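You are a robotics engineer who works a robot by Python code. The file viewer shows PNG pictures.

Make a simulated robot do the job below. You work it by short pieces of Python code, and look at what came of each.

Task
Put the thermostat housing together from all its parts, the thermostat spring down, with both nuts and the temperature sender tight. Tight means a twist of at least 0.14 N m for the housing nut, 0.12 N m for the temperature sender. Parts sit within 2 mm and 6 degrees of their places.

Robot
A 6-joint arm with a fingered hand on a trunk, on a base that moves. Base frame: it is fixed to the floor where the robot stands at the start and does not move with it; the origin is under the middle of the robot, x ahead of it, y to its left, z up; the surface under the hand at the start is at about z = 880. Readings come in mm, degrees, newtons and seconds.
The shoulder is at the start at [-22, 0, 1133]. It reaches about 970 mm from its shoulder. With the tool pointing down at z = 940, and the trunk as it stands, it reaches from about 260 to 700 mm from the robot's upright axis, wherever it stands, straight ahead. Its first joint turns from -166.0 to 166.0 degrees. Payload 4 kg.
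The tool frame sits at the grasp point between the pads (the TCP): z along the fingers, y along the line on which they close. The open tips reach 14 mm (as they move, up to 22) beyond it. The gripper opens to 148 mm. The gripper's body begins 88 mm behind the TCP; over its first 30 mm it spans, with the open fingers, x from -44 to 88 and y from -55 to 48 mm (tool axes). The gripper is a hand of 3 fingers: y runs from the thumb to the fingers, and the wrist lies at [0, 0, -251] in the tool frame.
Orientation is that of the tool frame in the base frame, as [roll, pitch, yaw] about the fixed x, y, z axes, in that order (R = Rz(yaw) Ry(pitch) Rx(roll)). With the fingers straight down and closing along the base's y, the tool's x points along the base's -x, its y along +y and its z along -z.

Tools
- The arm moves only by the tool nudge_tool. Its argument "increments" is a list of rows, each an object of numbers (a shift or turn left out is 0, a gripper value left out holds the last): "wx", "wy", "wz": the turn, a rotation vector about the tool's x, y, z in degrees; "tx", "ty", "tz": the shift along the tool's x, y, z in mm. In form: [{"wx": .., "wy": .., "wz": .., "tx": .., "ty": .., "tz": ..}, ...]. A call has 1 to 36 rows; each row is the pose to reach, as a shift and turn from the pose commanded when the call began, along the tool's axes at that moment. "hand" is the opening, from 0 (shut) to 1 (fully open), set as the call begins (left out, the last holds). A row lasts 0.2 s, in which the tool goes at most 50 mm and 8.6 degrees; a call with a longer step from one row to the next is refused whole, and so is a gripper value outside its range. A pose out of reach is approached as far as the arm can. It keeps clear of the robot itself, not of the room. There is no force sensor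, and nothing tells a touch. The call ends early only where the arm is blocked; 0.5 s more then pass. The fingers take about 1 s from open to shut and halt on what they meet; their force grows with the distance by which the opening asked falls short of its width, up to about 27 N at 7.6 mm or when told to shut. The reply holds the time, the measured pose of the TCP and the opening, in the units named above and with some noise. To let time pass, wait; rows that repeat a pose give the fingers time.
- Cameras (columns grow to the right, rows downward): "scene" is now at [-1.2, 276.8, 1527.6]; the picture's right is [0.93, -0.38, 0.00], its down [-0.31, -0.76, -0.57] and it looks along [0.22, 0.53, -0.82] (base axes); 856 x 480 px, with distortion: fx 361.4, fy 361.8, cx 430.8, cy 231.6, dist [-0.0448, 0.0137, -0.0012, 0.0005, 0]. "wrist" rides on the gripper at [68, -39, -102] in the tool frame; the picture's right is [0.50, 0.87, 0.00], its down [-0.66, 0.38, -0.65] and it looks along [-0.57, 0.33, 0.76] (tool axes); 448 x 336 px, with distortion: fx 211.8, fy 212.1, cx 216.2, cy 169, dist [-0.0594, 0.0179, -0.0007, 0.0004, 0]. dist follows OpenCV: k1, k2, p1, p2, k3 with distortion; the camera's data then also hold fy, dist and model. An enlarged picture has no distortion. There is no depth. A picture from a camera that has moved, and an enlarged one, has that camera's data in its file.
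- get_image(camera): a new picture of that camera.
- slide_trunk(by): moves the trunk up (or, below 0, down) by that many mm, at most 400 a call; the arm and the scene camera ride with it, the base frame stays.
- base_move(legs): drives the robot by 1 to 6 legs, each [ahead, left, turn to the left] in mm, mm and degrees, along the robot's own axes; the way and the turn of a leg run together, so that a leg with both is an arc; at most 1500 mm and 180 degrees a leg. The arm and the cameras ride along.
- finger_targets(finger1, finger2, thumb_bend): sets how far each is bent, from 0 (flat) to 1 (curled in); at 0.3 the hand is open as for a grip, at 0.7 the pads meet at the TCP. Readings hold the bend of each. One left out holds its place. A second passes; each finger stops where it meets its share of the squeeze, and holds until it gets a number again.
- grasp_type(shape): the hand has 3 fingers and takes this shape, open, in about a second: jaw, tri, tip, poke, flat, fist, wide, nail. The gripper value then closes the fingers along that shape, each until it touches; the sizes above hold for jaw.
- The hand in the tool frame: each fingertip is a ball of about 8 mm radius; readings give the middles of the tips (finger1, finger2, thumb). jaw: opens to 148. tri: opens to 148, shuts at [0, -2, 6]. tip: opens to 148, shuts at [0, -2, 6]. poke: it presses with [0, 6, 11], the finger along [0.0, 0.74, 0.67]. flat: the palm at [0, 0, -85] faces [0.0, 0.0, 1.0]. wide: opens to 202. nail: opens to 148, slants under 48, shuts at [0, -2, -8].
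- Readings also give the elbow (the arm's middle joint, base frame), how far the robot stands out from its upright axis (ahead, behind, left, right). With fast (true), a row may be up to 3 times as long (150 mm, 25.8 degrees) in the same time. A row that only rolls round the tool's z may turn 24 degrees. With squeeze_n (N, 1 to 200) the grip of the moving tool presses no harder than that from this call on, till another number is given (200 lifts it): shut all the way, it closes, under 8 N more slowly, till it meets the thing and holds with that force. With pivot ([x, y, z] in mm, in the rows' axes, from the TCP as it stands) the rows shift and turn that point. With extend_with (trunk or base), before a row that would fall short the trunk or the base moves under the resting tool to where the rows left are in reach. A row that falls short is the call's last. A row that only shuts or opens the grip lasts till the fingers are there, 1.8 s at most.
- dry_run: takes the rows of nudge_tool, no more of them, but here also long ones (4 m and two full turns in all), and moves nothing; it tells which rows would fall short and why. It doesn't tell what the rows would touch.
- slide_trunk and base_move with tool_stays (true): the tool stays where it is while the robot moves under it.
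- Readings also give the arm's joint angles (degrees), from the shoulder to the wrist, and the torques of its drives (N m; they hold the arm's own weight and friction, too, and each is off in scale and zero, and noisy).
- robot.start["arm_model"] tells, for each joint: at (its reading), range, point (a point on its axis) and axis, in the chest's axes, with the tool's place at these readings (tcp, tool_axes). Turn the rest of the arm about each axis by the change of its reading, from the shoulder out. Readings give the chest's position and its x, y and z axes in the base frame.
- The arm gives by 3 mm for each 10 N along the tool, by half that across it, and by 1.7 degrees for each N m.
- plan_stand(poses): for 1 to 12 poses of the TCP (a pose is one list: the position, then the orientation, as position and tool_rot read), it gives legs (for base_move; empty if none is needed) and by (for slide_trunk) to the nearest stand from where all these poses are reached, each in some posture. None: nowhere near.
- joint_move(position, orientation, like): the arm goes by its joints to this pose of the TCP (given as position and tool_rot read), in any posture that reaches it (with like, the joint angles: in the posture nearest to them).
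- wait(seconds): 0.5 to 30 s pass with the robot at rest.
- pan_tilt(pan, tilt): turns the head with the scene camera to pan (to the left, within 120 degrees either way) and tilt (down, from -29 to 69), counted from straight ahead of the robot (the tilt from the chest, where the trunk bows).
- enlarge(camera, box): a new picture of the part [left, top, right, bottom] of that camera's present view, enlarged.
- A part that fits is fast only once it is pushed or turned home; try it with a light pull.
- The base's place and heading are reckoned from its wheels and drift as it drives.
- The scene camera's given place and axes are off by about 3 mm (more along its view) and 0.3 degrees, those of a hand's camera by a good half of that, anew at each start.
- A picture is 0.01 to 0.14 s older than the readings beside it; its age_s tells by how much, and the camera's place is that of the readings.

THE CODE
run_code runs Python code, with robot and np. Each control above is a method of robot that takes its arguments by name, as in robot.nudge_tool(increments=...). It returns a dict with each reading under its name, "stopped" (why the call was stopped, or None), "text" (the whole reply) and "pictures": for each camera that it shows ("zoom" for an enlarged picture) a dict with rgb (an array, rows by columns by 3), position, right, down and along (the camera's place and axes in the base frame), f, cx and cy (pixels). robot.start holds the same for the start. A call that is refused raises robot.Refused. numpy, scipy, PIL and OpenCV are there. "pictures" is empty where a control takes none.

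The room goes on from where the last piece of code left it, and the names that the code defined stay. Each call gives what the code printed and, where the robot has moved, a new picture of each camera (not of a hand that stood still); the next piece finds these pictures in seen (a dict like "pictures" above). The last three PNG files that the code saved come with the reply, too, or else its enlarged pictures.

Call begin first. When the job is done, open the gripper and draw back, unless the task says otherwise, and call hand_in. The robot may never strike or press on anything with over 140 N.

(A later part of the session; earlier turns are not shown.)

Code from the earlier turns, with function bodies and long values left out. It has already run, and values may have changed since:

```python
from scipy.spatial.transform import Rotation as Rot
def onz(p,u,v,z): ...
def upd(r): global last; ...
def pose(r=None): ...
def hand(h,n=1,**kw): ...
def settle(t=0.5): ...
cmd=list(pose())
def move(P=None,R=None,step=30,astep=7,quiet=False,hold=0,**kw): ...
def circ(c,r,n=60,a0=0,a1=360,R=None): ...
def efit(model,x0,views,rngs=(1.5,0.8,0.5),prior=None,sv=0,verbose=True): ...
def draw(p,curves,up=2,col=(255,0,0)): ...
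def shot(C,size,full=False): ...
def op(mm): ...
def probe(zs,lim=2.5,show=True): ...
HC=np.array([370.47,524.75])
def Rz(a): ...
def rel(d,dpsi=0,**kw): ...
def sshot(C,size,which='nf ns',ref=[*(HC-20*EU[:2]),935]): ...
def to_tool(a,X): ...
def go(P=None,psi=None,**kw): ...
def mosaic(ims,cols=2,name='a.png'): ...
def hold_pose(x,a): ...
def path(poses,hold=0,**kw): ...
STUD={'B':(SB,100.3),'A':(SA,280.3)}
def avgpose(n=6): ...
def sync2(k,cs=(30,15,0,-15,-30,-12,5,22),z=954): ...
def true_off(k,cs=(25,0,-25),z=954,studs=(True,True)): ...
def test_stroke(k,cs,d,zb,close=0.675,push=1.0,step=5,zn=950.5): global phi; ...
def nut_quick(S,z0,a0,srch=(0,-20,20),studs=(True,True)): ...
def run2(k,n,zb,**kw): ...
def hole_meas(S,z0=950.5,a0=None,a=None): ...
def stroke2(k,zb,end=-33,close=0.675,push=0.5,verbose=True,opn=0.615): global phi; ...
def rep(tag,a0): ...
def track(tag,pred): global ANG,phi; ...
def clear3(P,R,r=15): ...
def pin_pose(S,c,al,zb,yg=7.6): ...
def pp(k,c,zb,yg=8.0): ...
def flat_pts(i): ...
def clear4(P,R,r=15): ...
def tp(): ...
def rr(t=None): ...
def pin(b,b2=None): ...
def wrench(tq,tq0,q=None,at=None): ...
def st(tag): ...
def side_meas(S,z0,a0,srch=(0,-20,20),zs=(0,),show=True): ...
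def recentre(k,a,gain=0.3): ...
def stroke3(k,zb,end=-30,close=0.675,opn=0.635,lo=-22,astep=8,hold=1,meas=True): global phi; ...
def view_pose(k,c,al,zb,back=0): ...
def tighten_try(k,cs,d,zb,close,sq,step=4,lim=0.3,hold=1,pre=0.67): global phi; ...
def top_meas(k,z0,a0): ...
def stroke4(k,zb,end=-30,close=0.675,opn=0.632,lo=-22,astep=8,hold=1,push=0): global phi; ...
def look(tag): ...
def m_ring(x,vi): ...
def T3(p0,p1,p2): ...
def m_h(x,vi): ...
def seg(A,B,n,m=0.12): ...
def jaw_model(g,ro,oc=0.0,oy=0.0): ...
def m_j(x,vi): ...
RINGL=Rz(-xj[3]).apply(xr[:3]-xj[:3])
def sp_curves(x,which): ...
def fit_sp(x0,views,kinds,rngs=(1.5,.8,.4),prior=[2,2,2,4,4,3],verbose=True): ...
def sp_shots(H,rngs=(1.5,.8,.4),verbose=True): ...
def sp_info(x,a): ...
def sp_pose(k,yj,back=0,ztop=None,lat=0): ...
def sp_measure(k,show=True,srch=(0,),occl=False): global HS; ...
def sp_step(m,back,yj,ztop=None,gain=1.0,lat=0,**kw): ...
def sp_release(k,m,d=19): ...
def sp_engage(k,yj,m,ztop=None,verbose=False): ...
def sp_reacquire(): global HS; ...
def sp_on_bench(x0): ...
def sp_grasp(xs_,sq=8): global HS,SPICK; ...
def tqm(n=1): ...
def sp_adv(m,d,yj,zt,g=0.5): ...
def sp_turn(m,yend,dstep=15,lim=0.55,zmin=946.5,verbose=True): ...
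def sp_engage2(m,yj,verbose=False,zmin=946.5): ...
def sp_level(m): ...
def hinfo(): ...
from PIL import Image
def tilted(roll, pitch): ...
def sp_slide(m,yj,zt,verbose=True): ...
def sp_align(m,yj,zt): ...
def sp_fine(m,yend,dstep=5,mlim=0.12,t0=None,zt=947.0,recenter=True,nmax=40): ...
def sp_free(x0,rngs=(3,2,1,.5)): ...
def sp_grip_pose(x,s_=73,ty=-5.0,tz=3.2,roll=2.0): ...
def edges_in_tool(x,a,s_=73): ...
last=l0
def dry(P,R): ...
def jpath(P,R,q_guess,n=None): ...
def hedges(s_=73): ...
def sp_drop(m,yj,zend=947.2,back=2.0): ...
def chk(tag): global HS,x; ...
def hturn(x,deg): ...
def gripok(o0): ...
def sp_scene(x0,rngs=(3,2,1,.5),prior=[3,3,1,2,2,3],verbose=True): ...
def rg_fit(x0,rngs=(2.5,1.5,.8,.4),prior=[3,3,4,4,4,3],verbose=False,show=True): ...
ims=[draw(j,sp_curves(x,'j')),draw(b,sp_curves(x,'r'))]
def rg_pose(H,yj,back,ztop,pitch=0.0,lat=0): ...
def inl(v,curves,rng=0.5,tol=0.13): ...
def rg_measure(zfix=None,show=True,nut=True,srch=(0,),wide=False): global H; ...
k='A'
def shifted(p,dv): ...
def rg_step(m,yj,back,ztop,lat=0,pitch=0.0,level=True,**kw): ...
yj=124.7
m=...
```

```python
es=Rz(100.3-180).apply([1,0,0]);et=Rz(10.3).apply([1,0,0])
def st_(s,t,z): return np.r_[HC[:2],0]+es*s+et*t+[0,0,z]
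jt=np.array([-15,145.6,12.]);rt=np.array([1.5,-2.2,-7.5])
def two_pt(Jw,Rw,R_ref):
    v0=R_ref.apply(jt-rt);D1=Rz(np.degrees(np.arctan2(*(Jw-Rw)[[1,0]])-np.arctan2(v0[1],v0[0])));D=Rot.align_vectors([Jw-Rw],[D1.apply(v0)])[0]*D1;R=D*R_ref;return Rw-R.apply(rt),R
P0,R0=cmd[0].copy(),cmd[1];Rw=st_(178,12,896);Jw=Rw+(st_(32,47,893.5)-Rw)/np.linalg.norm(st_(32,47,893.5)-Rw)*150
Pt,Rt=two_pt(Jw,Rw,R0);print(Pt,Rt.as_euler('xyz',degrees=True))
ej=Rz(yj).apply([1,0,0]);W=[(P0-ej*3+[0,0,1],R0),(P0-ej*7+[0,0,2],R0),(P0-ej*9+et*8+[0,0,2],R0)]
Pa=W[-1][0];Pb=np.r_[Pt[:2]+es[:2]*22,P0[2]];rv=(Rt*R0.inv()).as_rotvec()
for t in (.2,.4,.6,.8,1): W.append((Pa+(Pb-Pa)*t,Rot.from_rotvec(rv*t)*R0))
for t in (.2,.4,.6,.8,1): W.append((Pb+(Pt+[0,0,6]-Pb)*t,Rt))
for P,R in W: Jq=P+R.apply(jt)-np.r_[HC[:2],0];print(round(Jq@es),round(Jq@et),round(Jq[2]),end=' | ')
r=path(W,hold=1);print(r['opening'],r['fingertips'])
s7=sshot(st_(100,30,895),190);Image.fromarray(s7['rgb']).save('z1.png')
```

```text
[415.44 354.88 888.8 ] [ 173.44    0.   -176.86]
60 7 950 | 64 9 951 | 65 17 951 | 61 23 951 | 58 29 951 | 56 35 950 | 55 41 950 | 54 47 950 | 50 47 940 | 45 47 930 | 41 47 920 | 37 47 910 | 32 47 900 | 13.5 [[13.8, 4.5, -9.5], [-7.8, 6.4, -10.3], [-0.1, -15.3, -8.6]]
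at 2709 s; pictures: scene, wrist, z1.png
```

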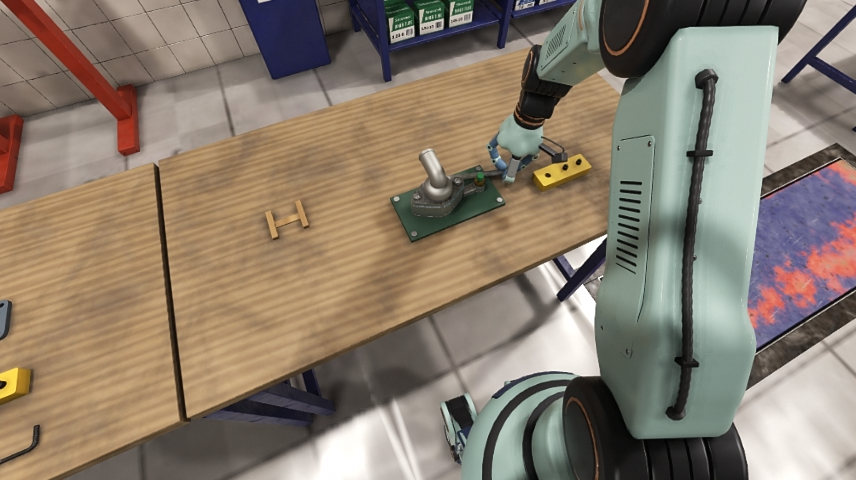

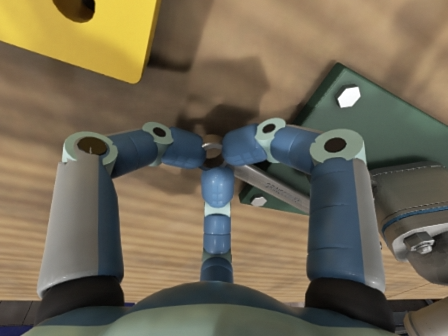

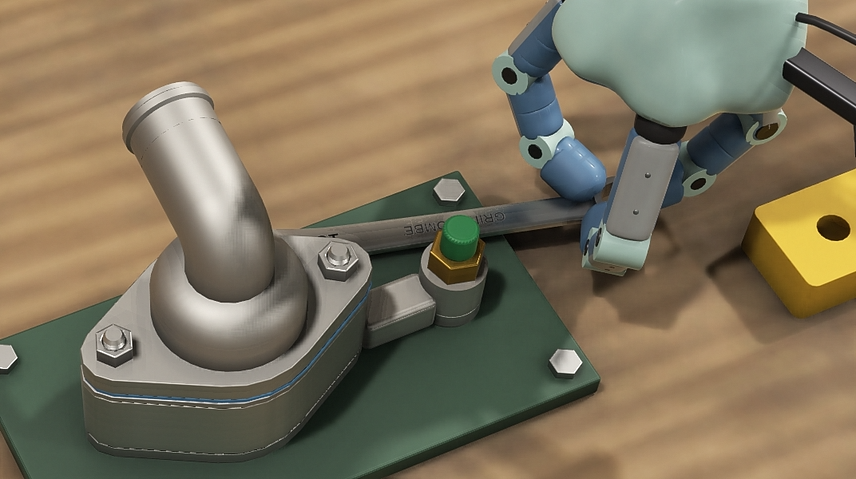

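```python
o=probe([892,890,888.8,887.8,886.8,885.8,884.8],lim=1.1)
rel([0,0,1.0],quiet=True,hold=1)
for h in (22,30,38): r=hand(op(h),3)
rel([0,0,22],step=5,quiet=True,hold=1);go([420,350,915],None,quiet=True);go(None,183,hold=2)
aw=shot(st_(110,28,892),170);s7=sshot(st_(110,28,892),190);mosaic([np.array(Image.fromarray(aw['rgb']).resize((896,666))),s7['rgb']])
```

```text
892 [416.3, 353.6, 891.1] -0.9 [-19.03  -4.4   -0.05  -0.04] [ -9.5 -10.3  -8.6] 13.4
890 [415.8, 355.3, 889.7] -0.3 [-18.9   -4.33  -0.09  -0.05] [ -9.5 -10.3  -8.6] 13.9
888.8 [416.2, 355.4, 887.6] -1.2 [-18.81  -4.34   0.    -0.03] [ -9.5 -10.3  -9. ] 13.9
887.8 [416.3, 355.1, 886.8] -1.0 [-18.59  -4.27  -0.09   0.  ] [ -9.5 -10.3  -9. ] 13.7
886.8 [416.3, 355.0, 886.8] 0.0 [-17.92  -3.83  -0.08  -0.02] [ -9.5 -10.3  -9. ] 13.7
t 2718.3 pos [421.7, 349.8, 915.8] rot [180.0, 0.0, -177.0] err [ 1.7 -0.2  0.8] [-0.  0.  0.] open 37.0 stop None []
at 2718 s; pictures: scene, wrist, a.png
```

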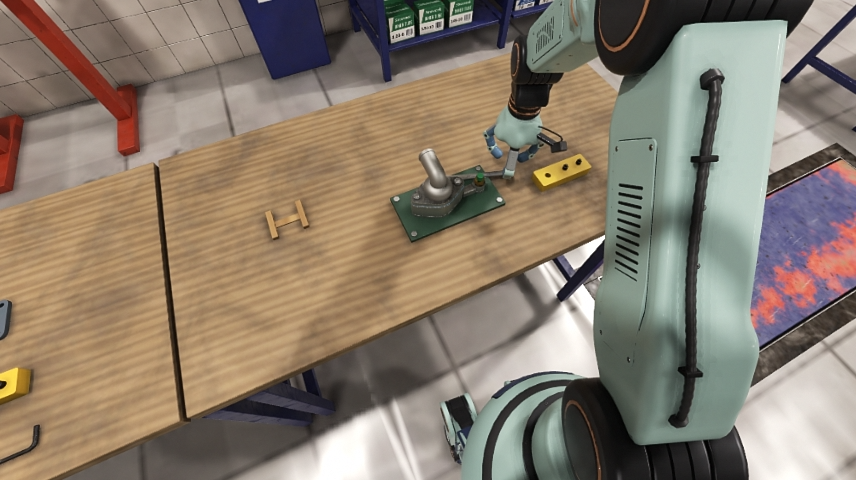

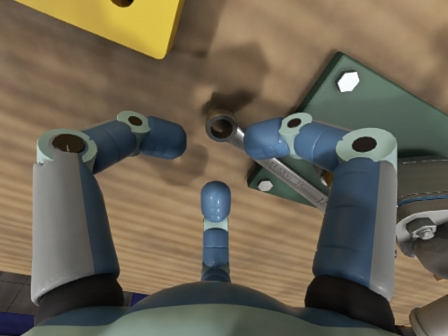

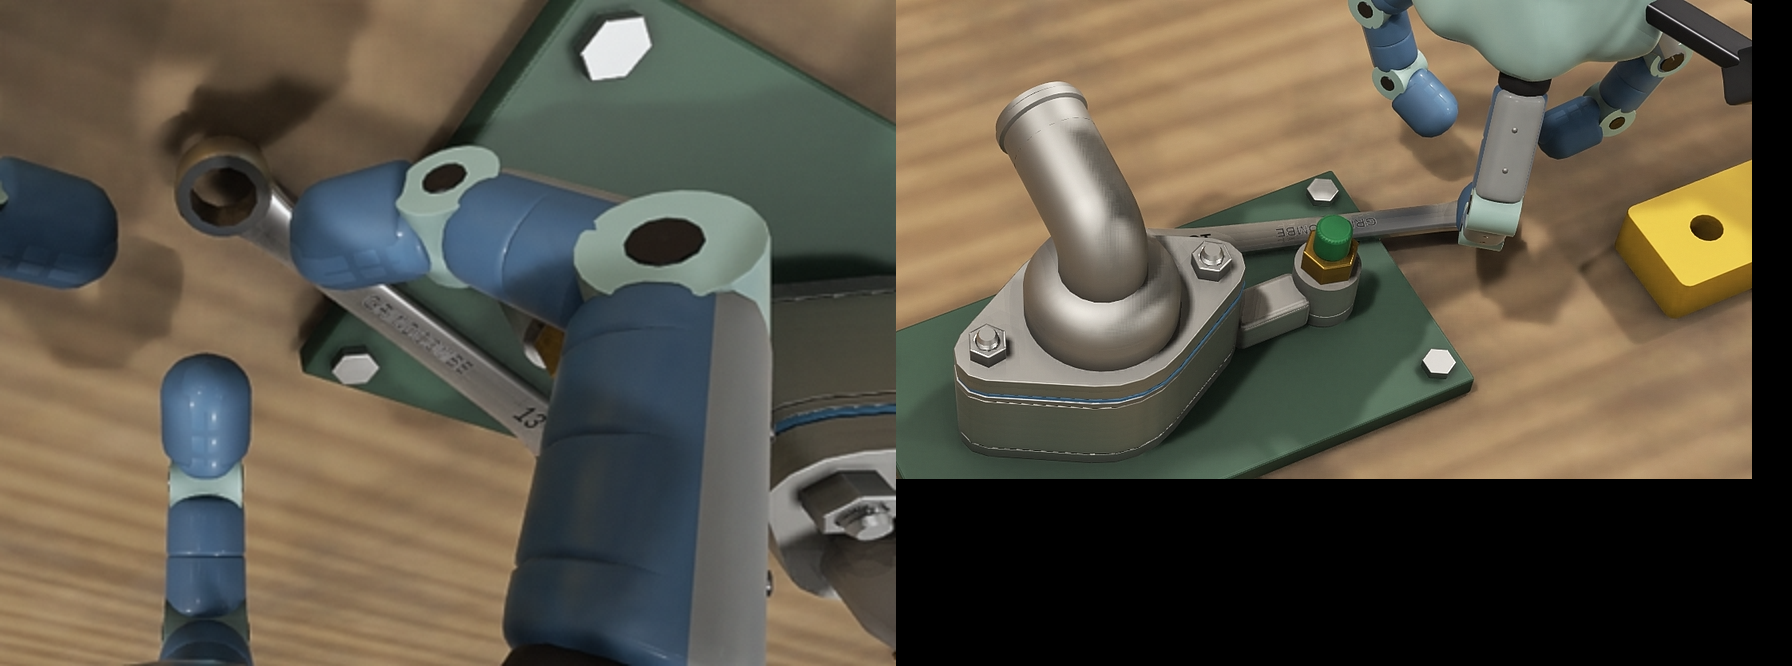

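```python
rc=onz(aw,224/2,194/2,894.5);a=shot(rc,40)
y,_=efit(lambda y,vi:[(*circ(y[:3],10.7,36),0,'g'),(*circ(y[:3],7.28,36),0,'g')],rc,[a],rngs=(2,1,.5),prior=[3,3,.5]);d=cmd[0]-a['T'][0];print(rc,y,d)
im=draw(a,[circ(y[:3],10.7,36),circ(y[:3],7.28,36)])
p2=onz(aw,530/2,416/2,892.5);hd=np.degrees(np.arctan2(*(p2-y)[[1,0]]));print(p2,hd);psi=hd+90
go([y[0]+d[0]*0.7,y[1]+d[1]*0.7+1.0,900],psi,step=8,quiet=True,hold=1)
o=probe([890,884,882,881.2,880.4,879.6,878.8,878],lim=0.7);rel([0,0,0.8],quiet=True,hold=1)
a2=shot(y,40);y2,_=efit(lambda y,vi:[(*circ(y[:3],10.7,36),0,'g'),(*circ(y[:3],7.28,36),0,'g')],y,[a2],rngs=(2,1,.5),prior=[3,3,.5]);print(y2,to_tool(a2,y2))
mosaic([im,draw(a2,[circ(y2[:3],10.7,36),circ(y2[:3],7.28,36)])])
```

```text
fit [413.36 349.8  894.5 ] n 62 med mm 0.225
[412.54 349.33 894.5 ] [413.36 349.8  894.5 ] [-0.7   0.43 -0.38]
[426.56 470.39 892.5 ] 83.75214894025221
890 [413.1, 351.1, 890.0] 0.0 [-18.46  -4.19  -0.13   0.04] [-8.1 -7.9 -8.1] 37.0
884 [412.7, 351.4, 883.4] -0.6 [-18.38  -4.2   -0.09  -0.04] [-8.1 -7.9 -8.1] 37.0
882 [412.8, 350.7, 881.1] -0.9 [-18.88  -3.99  -0.11  -0.01] [-8.1 -7.9 -8.1] 37.0
881.2 [412.7, 351.5, 880.7] -0.5 [-18.94  -4.16   0.    -0.06] [-8.1 -8.1 -8.1] 37.0
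880.4 [412.7, 351.5, 880.4] 0.0 [-17.76  -3.74  -0.01  -0.05] [-8.1 -8.1 -8.1] 37.3
879.6 [412.7, 351.5, 880.3] 0.7 [-17.22  -3.48   0.02  -0.02] [-8.1 -8.1 -8.1] 37.2
fit [412.9  349.36 894.54] n 49 med mm 0.134
[412.9  349.36 894.54] [ -0.07  -1.39 -14.36]
at 2723 s; pictures: scene, wrist, a.png
```

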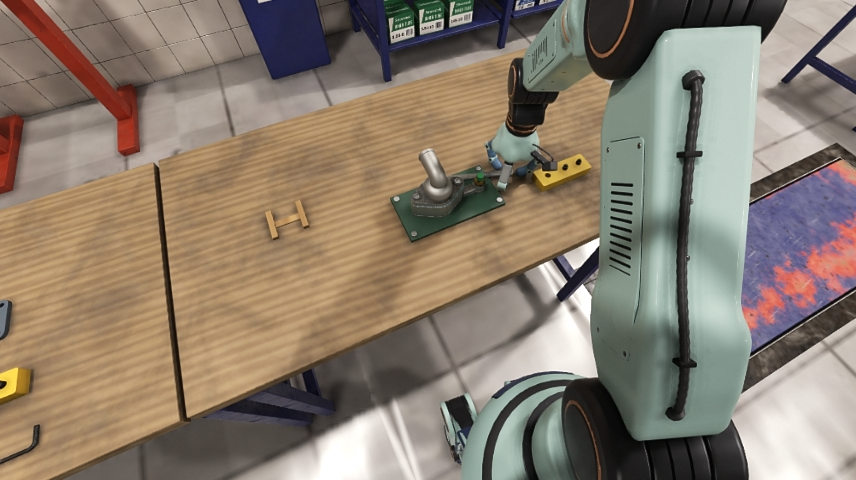

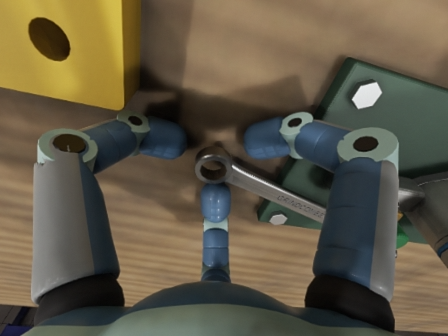

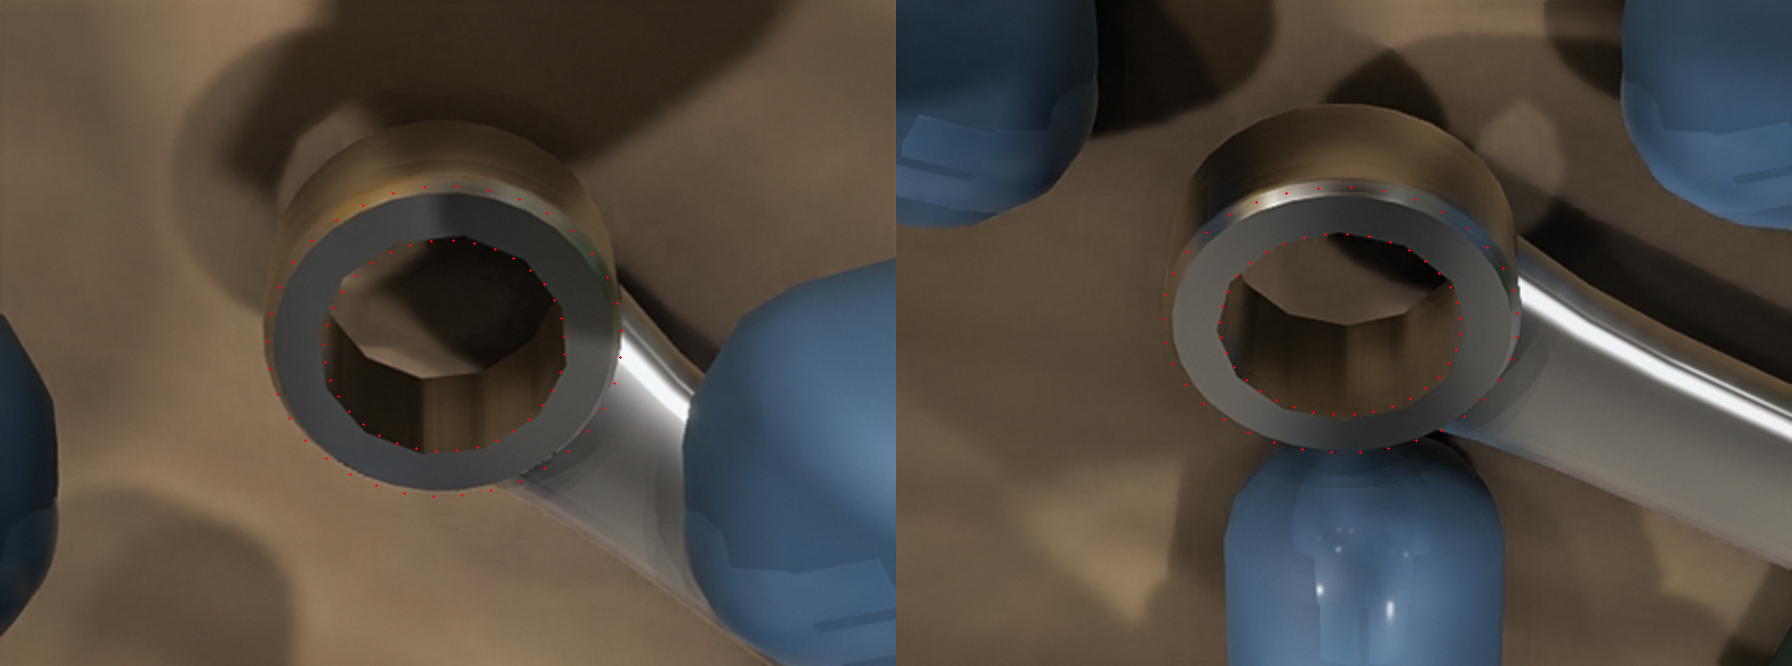

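```python
r=hand(0,10,squeeze_n=14);print(r['opening'],r['fingertips'])
rel([0,0,22],step=3,hold=2,quiet=True);print(last['opening'],last['fingertips'])
RH=Rot.from_matrix(np.diag([1.,-1,-1]))*Rz(-90)*Rot.from_euler('y',4,degrees=True)*Rz(15.4)
rtl=np.array([0.5,-1.8,-14.5])
def ring_fit(tag=''):
    global RH,rtl
    b=shot(cmd[0]+cmd[1].apply(rtl),32);Tt=b['T'];R_=Tt[1]*RH
    def full(y): Rn=Rot.from_rotvec([y[3],y[4],0],degrees=True)*R_;return np.r_[y[:3]-Rn.apply(RINGL),Rn.as_rotvec(degrees=True)]
    y,_=efit(lambda y,vi:sp_curves(full(y),'r'),np.r_[Tt[0]+Tt[1].apply(rtl),0,0],[b],rngs=(1.5,.8,.4),prior=[2,2,2,4,4],verbose=False);x=full(y)
    rtl=to_tool(b,y[:3]);RH=Tt[1].inv()*Rot.from_rotvec(x[3:],degrees=True);hh=hold_pose(x,b)
    print(tag,'ring',rtl.round(1),'jaw',hh[0].round(1),'rpy',Rot.from_rotvec(x[3:],degrees=True).as_euler('xyz',degrees=True).round(1),inl(b,sp_curves(x,'r'),.6,.2),last['opening'],last['fingertips'],last['time_s']);return draw(b,sp_curves(x,'r')),hh
ims=[ring_fit()[0]];ims2=[sshot(st_(80,35,905),90)['rgb']]
for i in range(6):
    upd(robot.nudge_tool(increments=[dict(tx=1.0*np.sin(q_*np.pi/3),tz=0.7*np.sin(q_*np.pi/5)) for q_ in range(1,31)]));im,hh=ring_fit()
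ims.append(im);ims2.append(sshot(st_(80,35,905),90)['rgb'])
mosaic(ims+ims2)
```

```text
18.7 [[13.6, 7.2, -9.1], [-12.8, 6.5, -8.6], [-0.1, -18.4, -9.1]]
9.5 [[6.9, 1.8, -13.2], [-5.4, 2.2, -11.8], [0.0, -9.6, -12.0]]
 ring [  0.4  -1.7 -13.7] jaw [  0.6 148.3  -1.7] rpy [ 1.7  2.7 99.5] 9 9.5 [[6.9, 1.8, -13.2], [-5.4, 2.2, -11.8], [0.0, -9.6, -12.0]] 2728.0
 ring [ -0.3  -2.  -13.5] jaw [  0.2 147.7   1.5] rpy [ 3.6  3.3 99.5] 10 0.1 [[6.2, 2.4, -7.5], [-4.6, 2.8, -7.8], [0.1, -6.1, -8.7]] 2734.3
 ring [ -1.6  -2.7 -12.6] jaw [ -0.6 147.4  -1.2] rpy [ 5.2  1.4 99.6] 10 0.1 [[6.2, 2.4, -7.5], [-4.6, 2.8, -7.8], [0.1, -6.1, -8.7]] 2740.5
 ring [ -2.1  -2.7 -12.2] jaw [ -1.3 147.5  -2.9] rpy [ 4.   1.  99.5] 15 0.1 [[6.2, 2.4, -7.5], [-4.6, 2.8, -7.8], [0.1, -6.1, -8.7]] 2746.6
 ring [ -1.7  -3.  -12.6] jaw [ -0.7 147.3  -4.2] rpy [ 5.1  0.3 99.6] 11 0.1 [[6.2, 2.4, -7.5], [-4.6, 2.8, -7.8], [0.1, -6.1, -8.7]] 2752.9
 ring [ -1.8  -3.1 -12.8] jaw [ -0.9 147.2  -5.7] rpy [ 4.1  0.  99.6] 15 0.1 [[6.2, 2.4, -7.5], [-4.6, 2.8, -7.8], [0.1, -6.1, -8.7]] 2759.2
 ring [ -1.4  -3.5 -12.8] jaw [ -0.2 146.8  -4.2] rpy [ 6.6  0.  99.5] 14 0.1 [[6.2, 2.4, -7.5], [-4.6, 2.8, -7.8], [0.1, -6.1, -8.7]] 2765.7
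at 2766 s; pictures: scene, wrist, a.png
```

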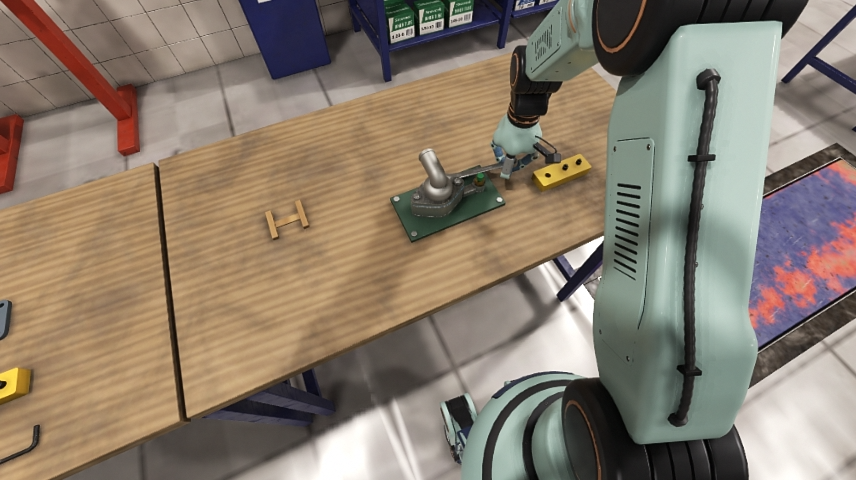

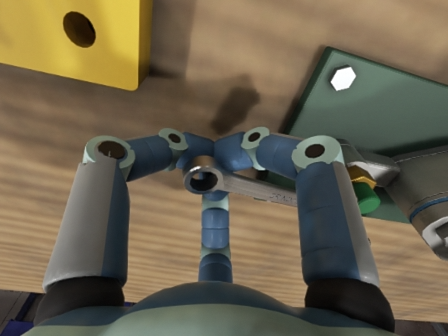

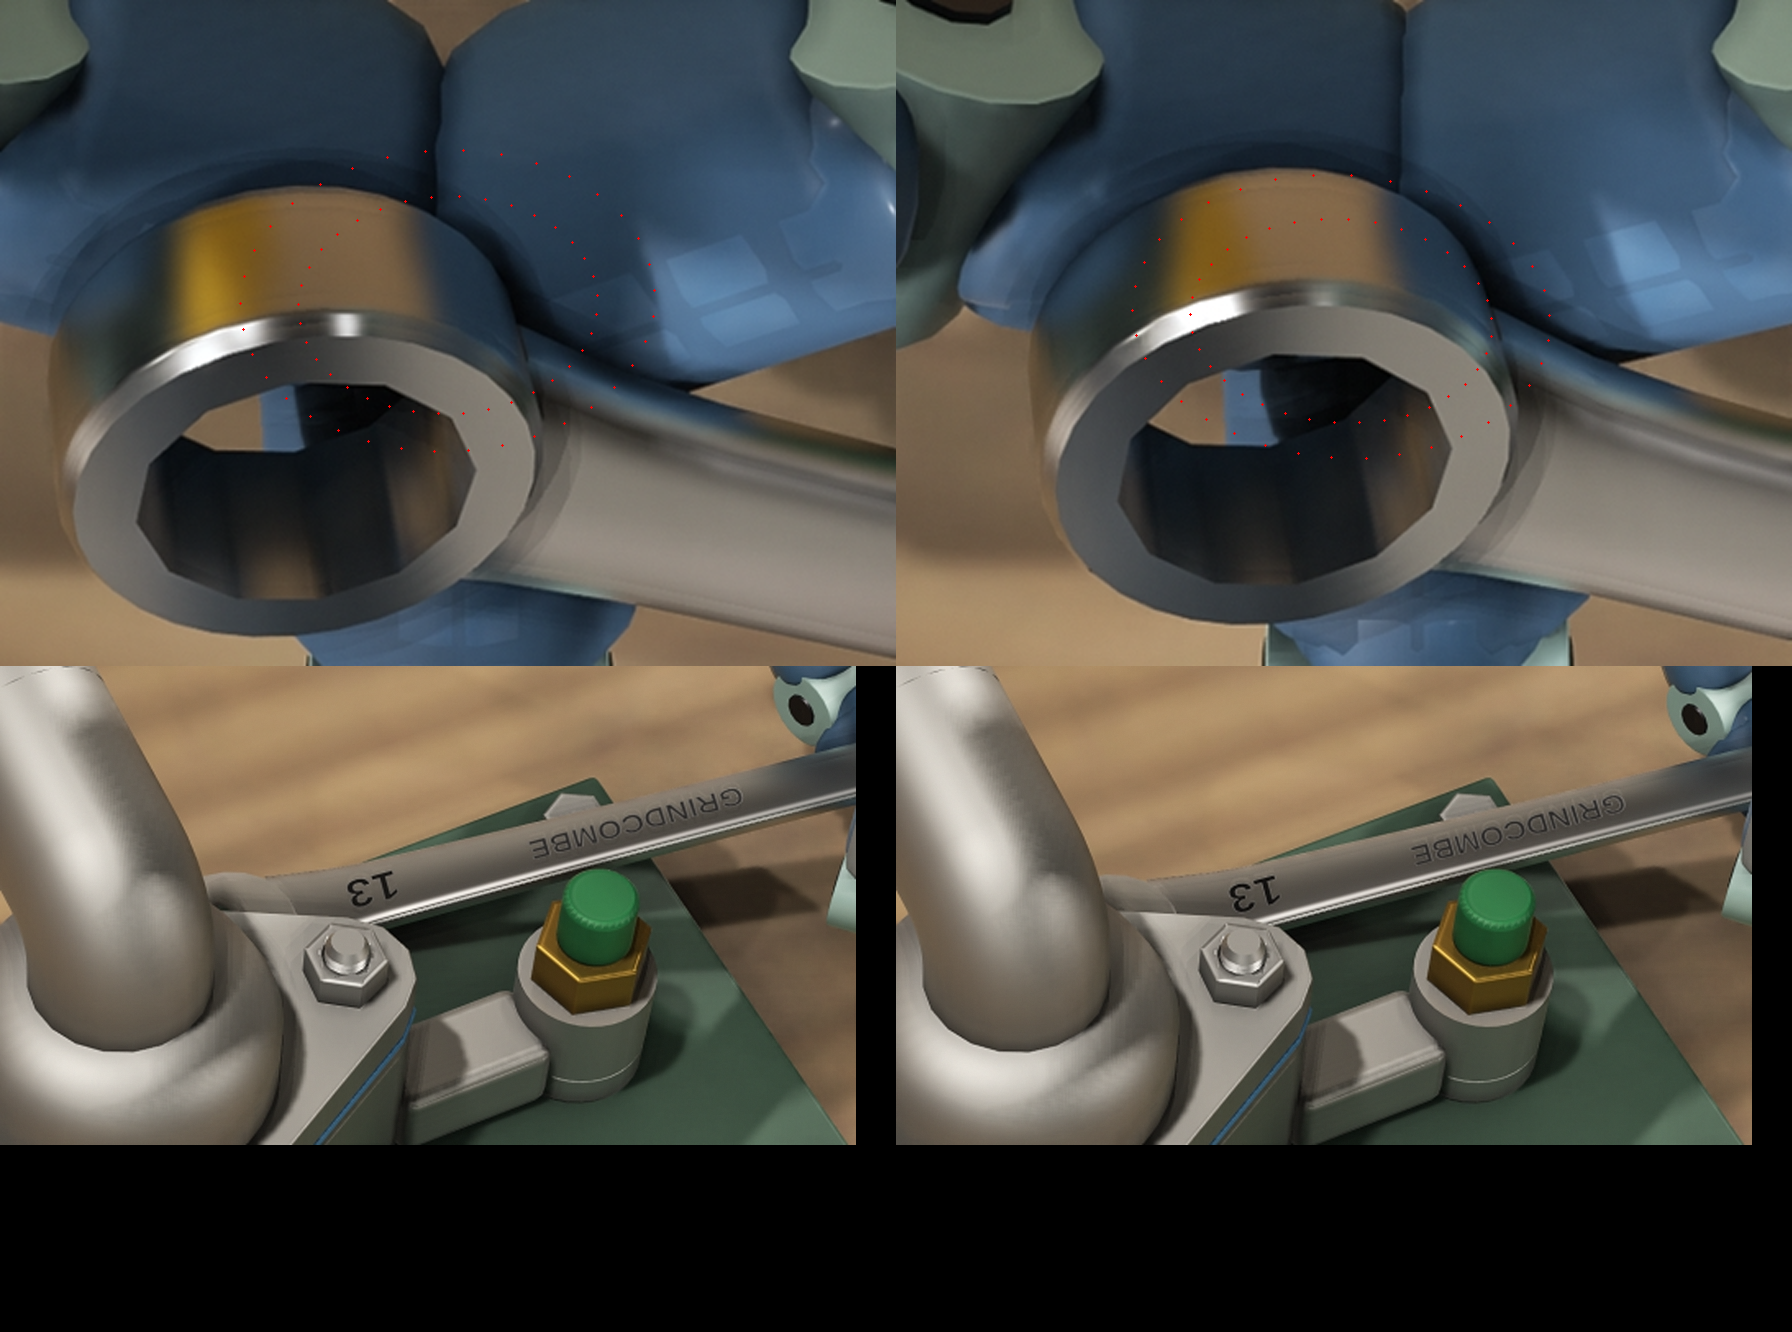

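```python
o=probe([895,888,884,882.5,881.5],lim=1.0)
for h in (8,15,22,30,38): r=hand(op(h),3)
a2=shot(y2,44);Image.fromarray(a2['rgb']).save('z1.png')
y3,_=efit(lambda y,vi:[(*circ(y[:3],10.4,36),0,'g'),(*circ(y[:3],7.28,36),0,'g')],y2,[a2],rngs=(4,3,2,1,.5),prior=[3,3,.5]);print(y3,to_tool(a2,y3))
s7=sshot(st_(110,28,892),190);mosaic([draw(a2,[circ(y3[:3],10.4,36),circ(y3[:3],7.28,36)]),s7['rgb']])
```

```text
895 [414.3, 350.4, 893.7] -1.3 [-18.44  -4.25  -0.09  -0.05] [-7.5 -7.8 -8.7] 0.1
888 [412.6, 351.0, 887.4] -0.6 [-18.57  -4.27  -0.1   -0.03] [-7.5 -7.8 -8.7] 0.1
884 [412.1, 351.3, 883.3] -0.7 [-18.96  -4.72  -0.07  -0.01] [-7.5 -7.8 -8.7] 0.1
882.5 [412.7, 352.8, 882.4] -0.1 [-18.81  -4.53  -0.08  -0.04] [-7.5 -7.8 -8.7] 0.1
881.5 [413.9, 350.8, 880.4] -1.1 [-18.88  -4.65  -0.08  -0.02] [-7.5 -7.8 -8.7] 0.1
fit [413.18 347.54 894.52] n 27 med mm 0.24
[413.18 347.54 894.52] [  0.15  -3.45 -13.64]
at 2774 s; pictures: scene, wrist, z1.png, a.png
```

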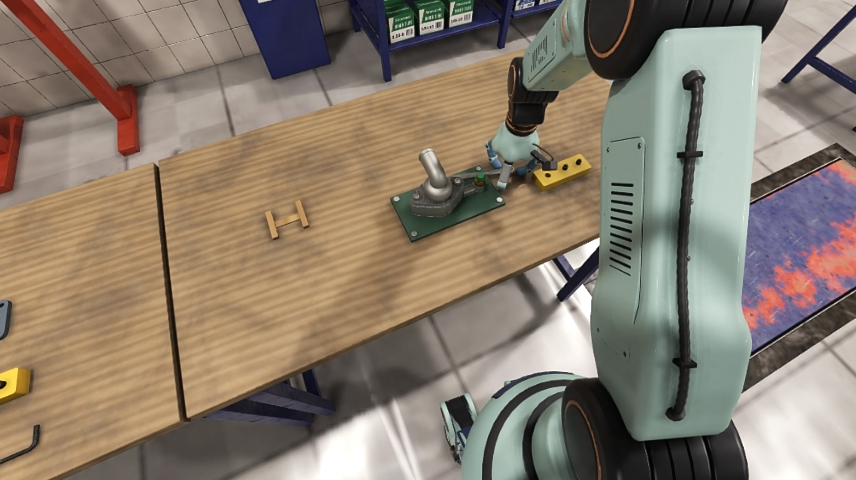

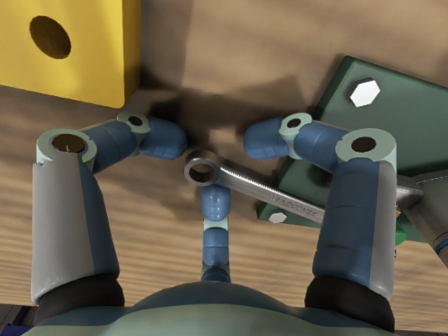

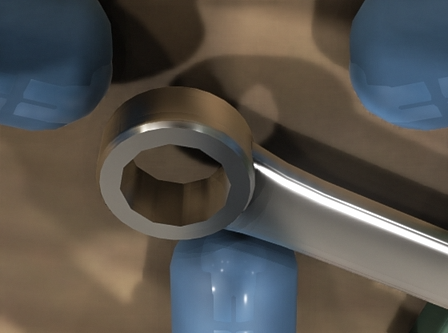

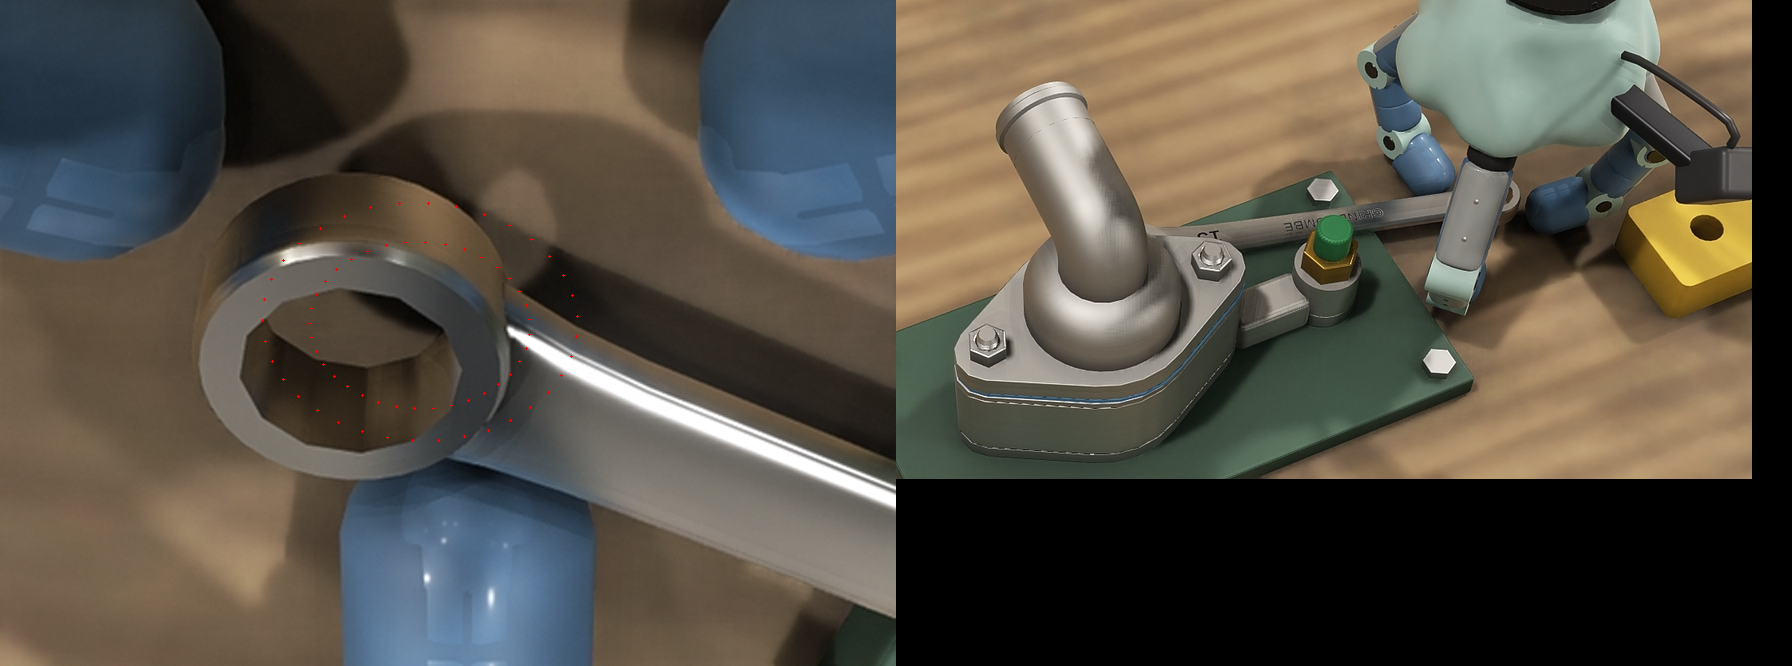

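```python
def ring_at(a,y0,rngs=(2,1,.5)):
    y,_=efit(lambda y,vi:[(*circ(y[:3],10.4,36),0,'g'),(*circ(y[:3],7.28,36),0,'g')],y0,[a],rngs=rngs,prior=[3,3,.3]);return y
y3=ring_at(a2,onz(a2,352,368,894.5));tl=to_tool(a2,y3);print(y3,tl)
rel(cmd[1].apply(tl-[0,-1.2,-12.1]),step=2,quiet=True,hold=2)
a2=shot(y3,44);y3=ring_at(a2,y3);print(y3,to_tool(a2,y3))
r=hand(0,10,squeeze_n=14);print(r['opening'],r['fingertips'])
rtl=to_tool(a2,y3);RH=Rot.from_matrix(np.diag([1.,-1,-1]))*Rz(-90)*Rz(15.4)
ims=[ring_fit('closed')[0]]
for i in range(4):
    rel([0,0,6],step=2,hold=1,quiet=True);im,hh=ring_fit('up')
    if last['opening']<16.5: break
ims.append(im)
mosaic(ims+[sshot(st_(80,35,905),90)['rgb']])
```

```text
numpy/_core/fromnumeric.py:3860: RuntimeWarning: Mean of empty slice.
  return _methods._mean(a, axis=axis, dtype=dtype,
numpy/_core/_methods.py:144: RuntimeWarning: invalid value encountered in scalar divide
  ret = ret.dtype.type(ret / rcount)
fit [444.88 386.42 894.5 ] n 0 med mm nan
[444.88 386.42 894.5 ] [-27.27  38.56 -13.53]
fit [444.54 385.7  894.5 ] n 17 med mm 0.257
[444.54 385.7  894.5 ] [-1.72  3.56 -8.45]
17.3 [[8.2, -0.2, -10.2], [-16.0, 9.4, -9.1], [0.0, -19.1, -9.2]]
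closed ring [-1.7  3.2 -8.2] jaw [ -1.8 153.6  -2.4] rpy [-0.3  0.3 99.6] 6 17.3 [[8.2, -0.2, -10.2], [-16.0, 9.4, -9.1], [0.0, -19.1, -9.2]] 2782.8
up ring [-1.7  2.9 -7.6] jaw [ -1.8 153.2   1.8] rpy [-0.7  2.1 99.4] 7 17.1 [[7.8, 1.5, -10.2], [-15.3, 9.4, -9.3], [0.8, -18.4, -8.8]] 2783.7
up ring [-1.3  2.3 -7.4] jaw [ -1.5 152.6   0.3] rpy [-1.2  1.7 99.3] 10 17.0 [[8.2, 1.8, -9.4], [-14.2, 10.3, -7.8], [0.8, -18.4, -8.8]] 2784.6
up ring [-1.5  2.4 -7.1] jaw [ -1.5 152.6   2.7] rpy [ 0.1  2.2 99.3] 11 17.1 [[8.2, 1.8, -9.4], [-14.2, 10.3, -7.8], [0.8, -18.4, -8.8]] 2785.7
up ring [-1.2  2.4 -7.8] jaw [ -1.3 152.7  -1.1] rpy [-0.8  1.3 99.4] 11 17.2 [[8.2, 1.8, -9.4], [-14.2, 10.3, -7.8], [0.1, -18.0, -10.5]] 2786.9
at 2787 s; pictures: scene, wrist, a.png
```

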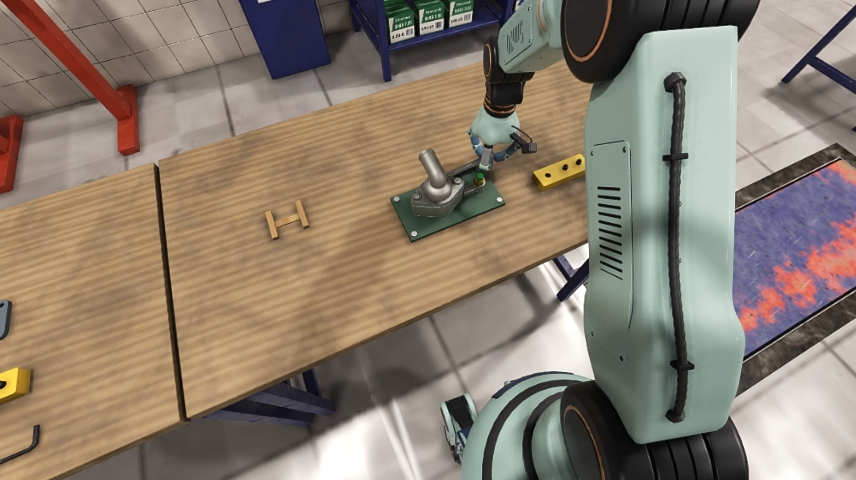

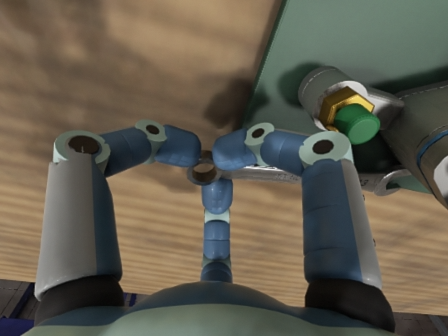

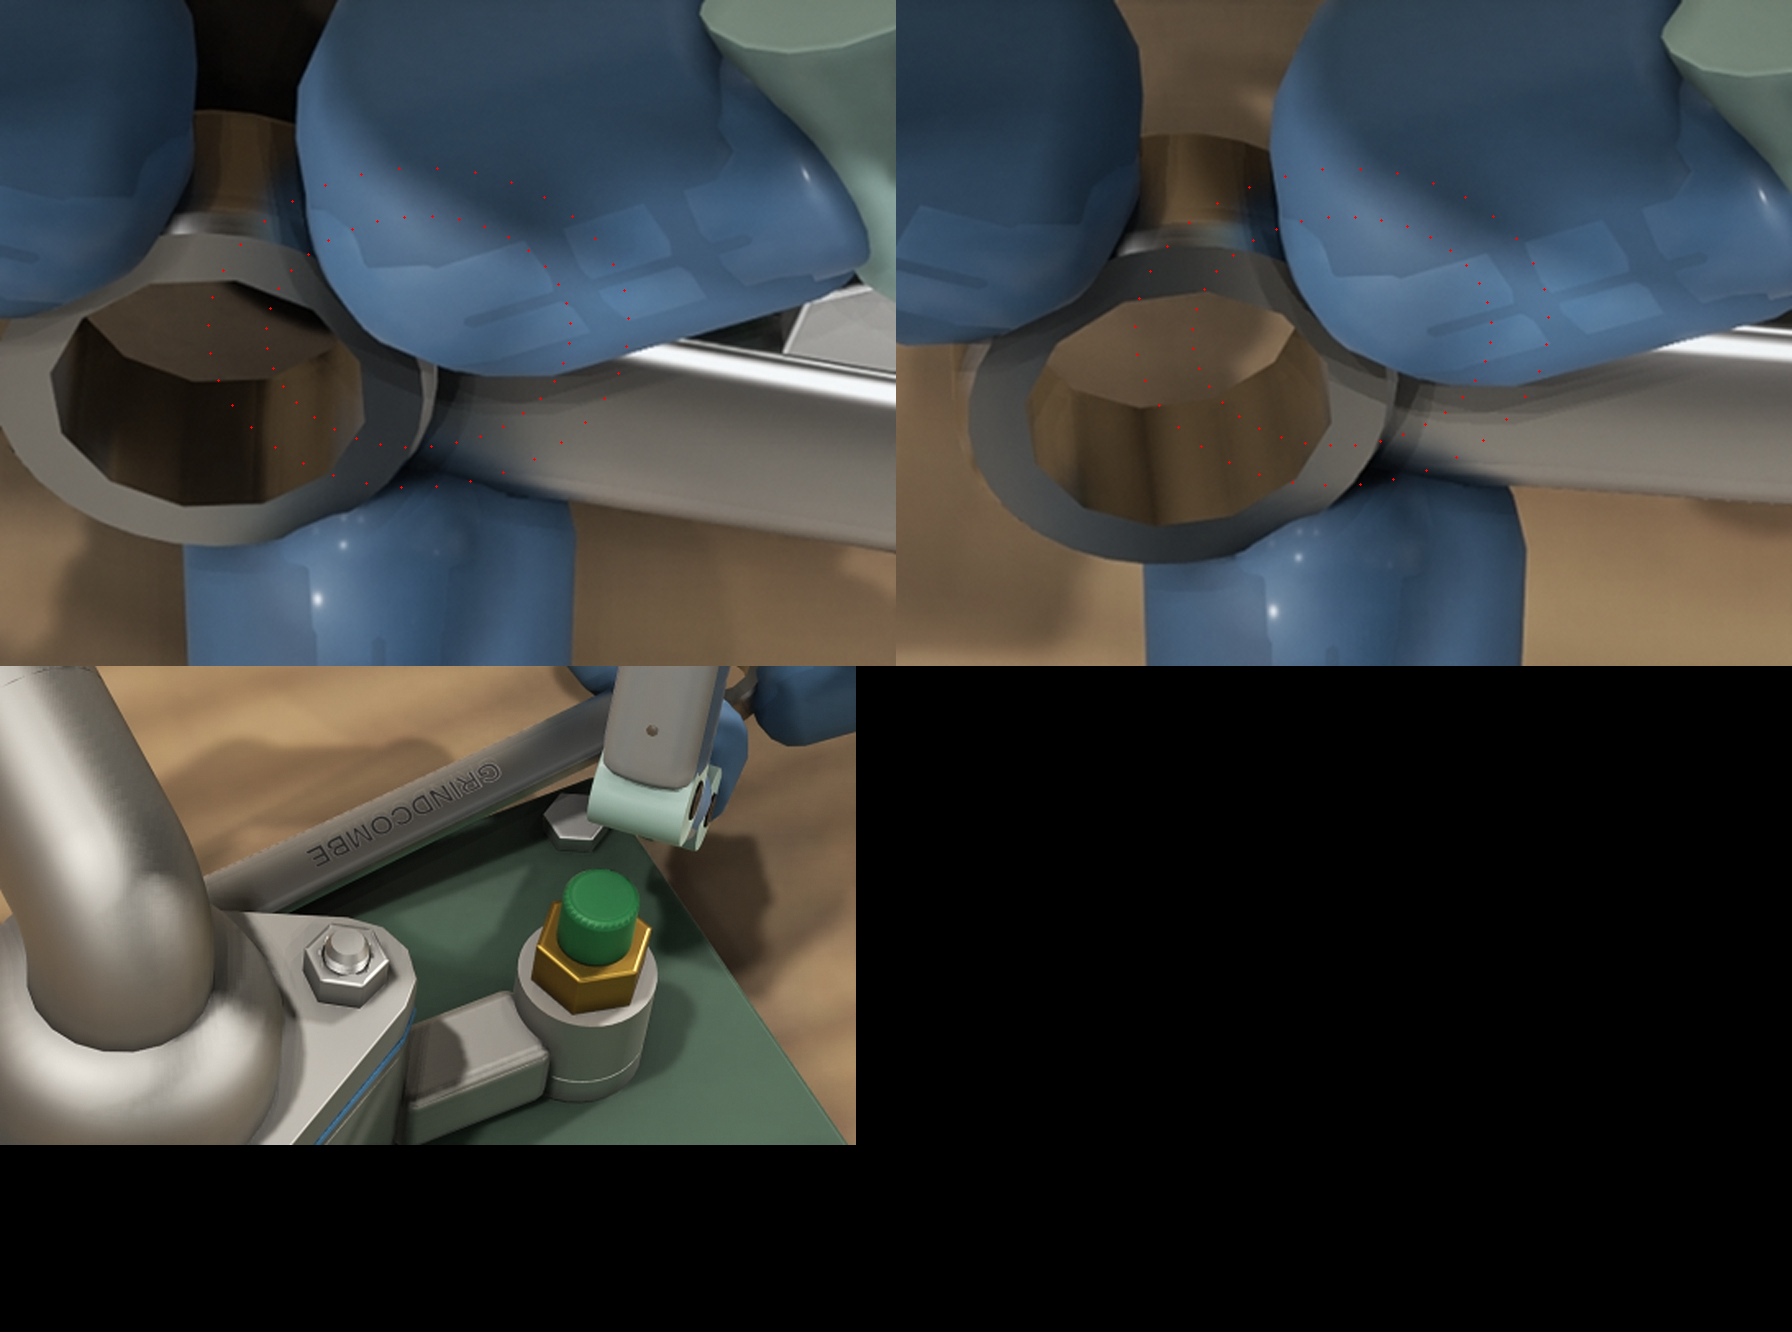

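```python
print(cmd[0],last['position'],last['tool_rot'],last['joint torques'],last['fingertips'])
s7=sshot(st_(70,40,900),230);print(s7['d'])
aw=shot(cmd[0]+Rz(100).apply([90,0,-5]),150)
mosaic([s7['rgb'],np.array(Image.fromarray(aw['rgb']).resize((896,666)))])
```

```text
[444.3  387.66 906.93] [445.2, 387.7, 906.1] [-180.0, 0.0, 174.0] [0.8, -19.46, -0.02, -5.12, -0.13, 0.0, -0.03] [[8.2, 1.8, -9.4], [-14.2, 10.3, -7.8], [0.1, -18.0, -10.5]]
[ 0.15 -0.15 -0.35]
at 2787 s; pictures: a.png
```

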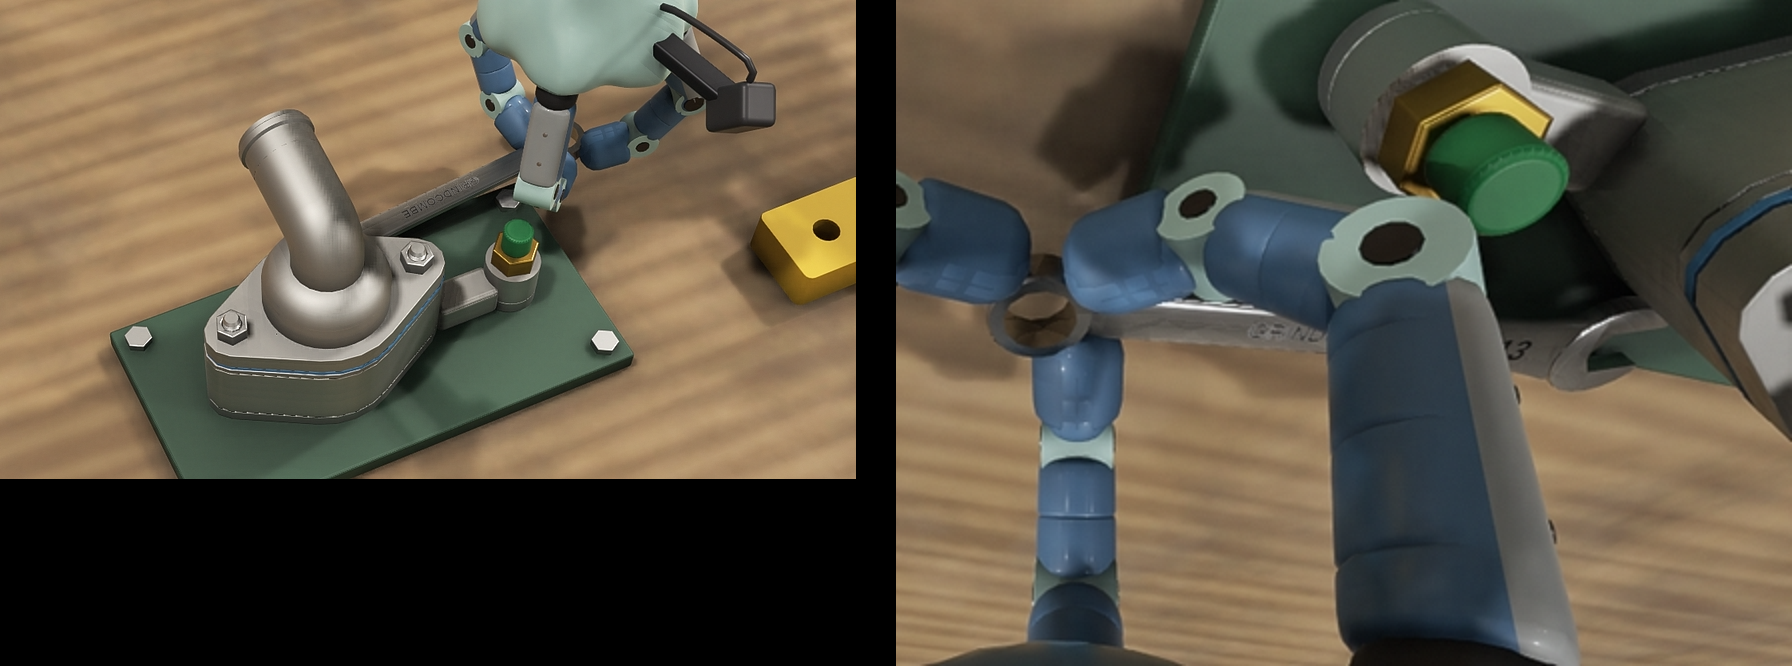

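```python
rel(et*45+[0,0,4],step=8,quiet=True);print(last['opening'])
rel([8,5,0],-62,step=8,astep=6,quiet=True,hold=1);print(last['opening'],cmd[0])
o=probe([900,892,887,884.5,883,882,881,880],lim=0.9)
rel([0,0,0.8],quiet=True,hold=1)
for h in (22,30,38): r=hand(op(h),3)
rel([0,0,35],step=8,quiet=True);go([552,445,918],218,step=15,hold=2);settle()
aw=shot([555,448,885],200);Image.fromarray(aw['rgb']).save('z1.png');print(aw['rgb'].shape)
```

```text
16.7
17.0 [496.57 400.71 910.93]
900 [496.9, 401.1, 898.9] -1.1 [-21.31  -5.09  -0.11  -0.04] [-10.8  -9.   -8.7] 17.0
892 [496.7, 399.7, 892.4] 0.4 [-21.19  -5.46  -0.07  -0.03] [-10.2  -8.2  -8.6] 16.4
887 [496.5, 401.4, 886.3] -0.7 [-21.02  -4.96  -0.11  -0.02] [-10.9  -8.2  -8.6] 16.4
884.5 [497.3, 401.0, 883.8] -0.7 [-21.02  -4.84  -0.13  -0.03] [-10.9  -8.2  -8.6] 16.4
883 [496.5, 401.9, 881.6] -1.4 [-20.97  -5.16  -0.05  -0.02] [-11.4  -8.2  -8.6] 16.9
882 [497.3, 400.4, 880.9] -1.1 [-21.41  -4.96   0.    -0.01] [-11.4  -8.2  -8.6] 17.0
881 [497.2, 400.1, 880.6] -0.4 [-21.13  -5.09  -0.02  -0.08] [-11.4  -9.4  -8.6] 17.1
880 [496.5, 401.1, 880.0] 0.0 [-21.    -4.99   0.11  -0.09] [-11.4  -9.4  -8.6] 17.1
t 2805.0 pos [553.0, 444.9, 917.7] rot [-179.6, 0.3, -141.7] err [ 1.  -0.1 -0.3] [-0.13 -0.48  0.3 ] open 37.2 stop None []
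(333, 448, 3)
at 2806 s; pictures: scene, wrist, z1.png
```

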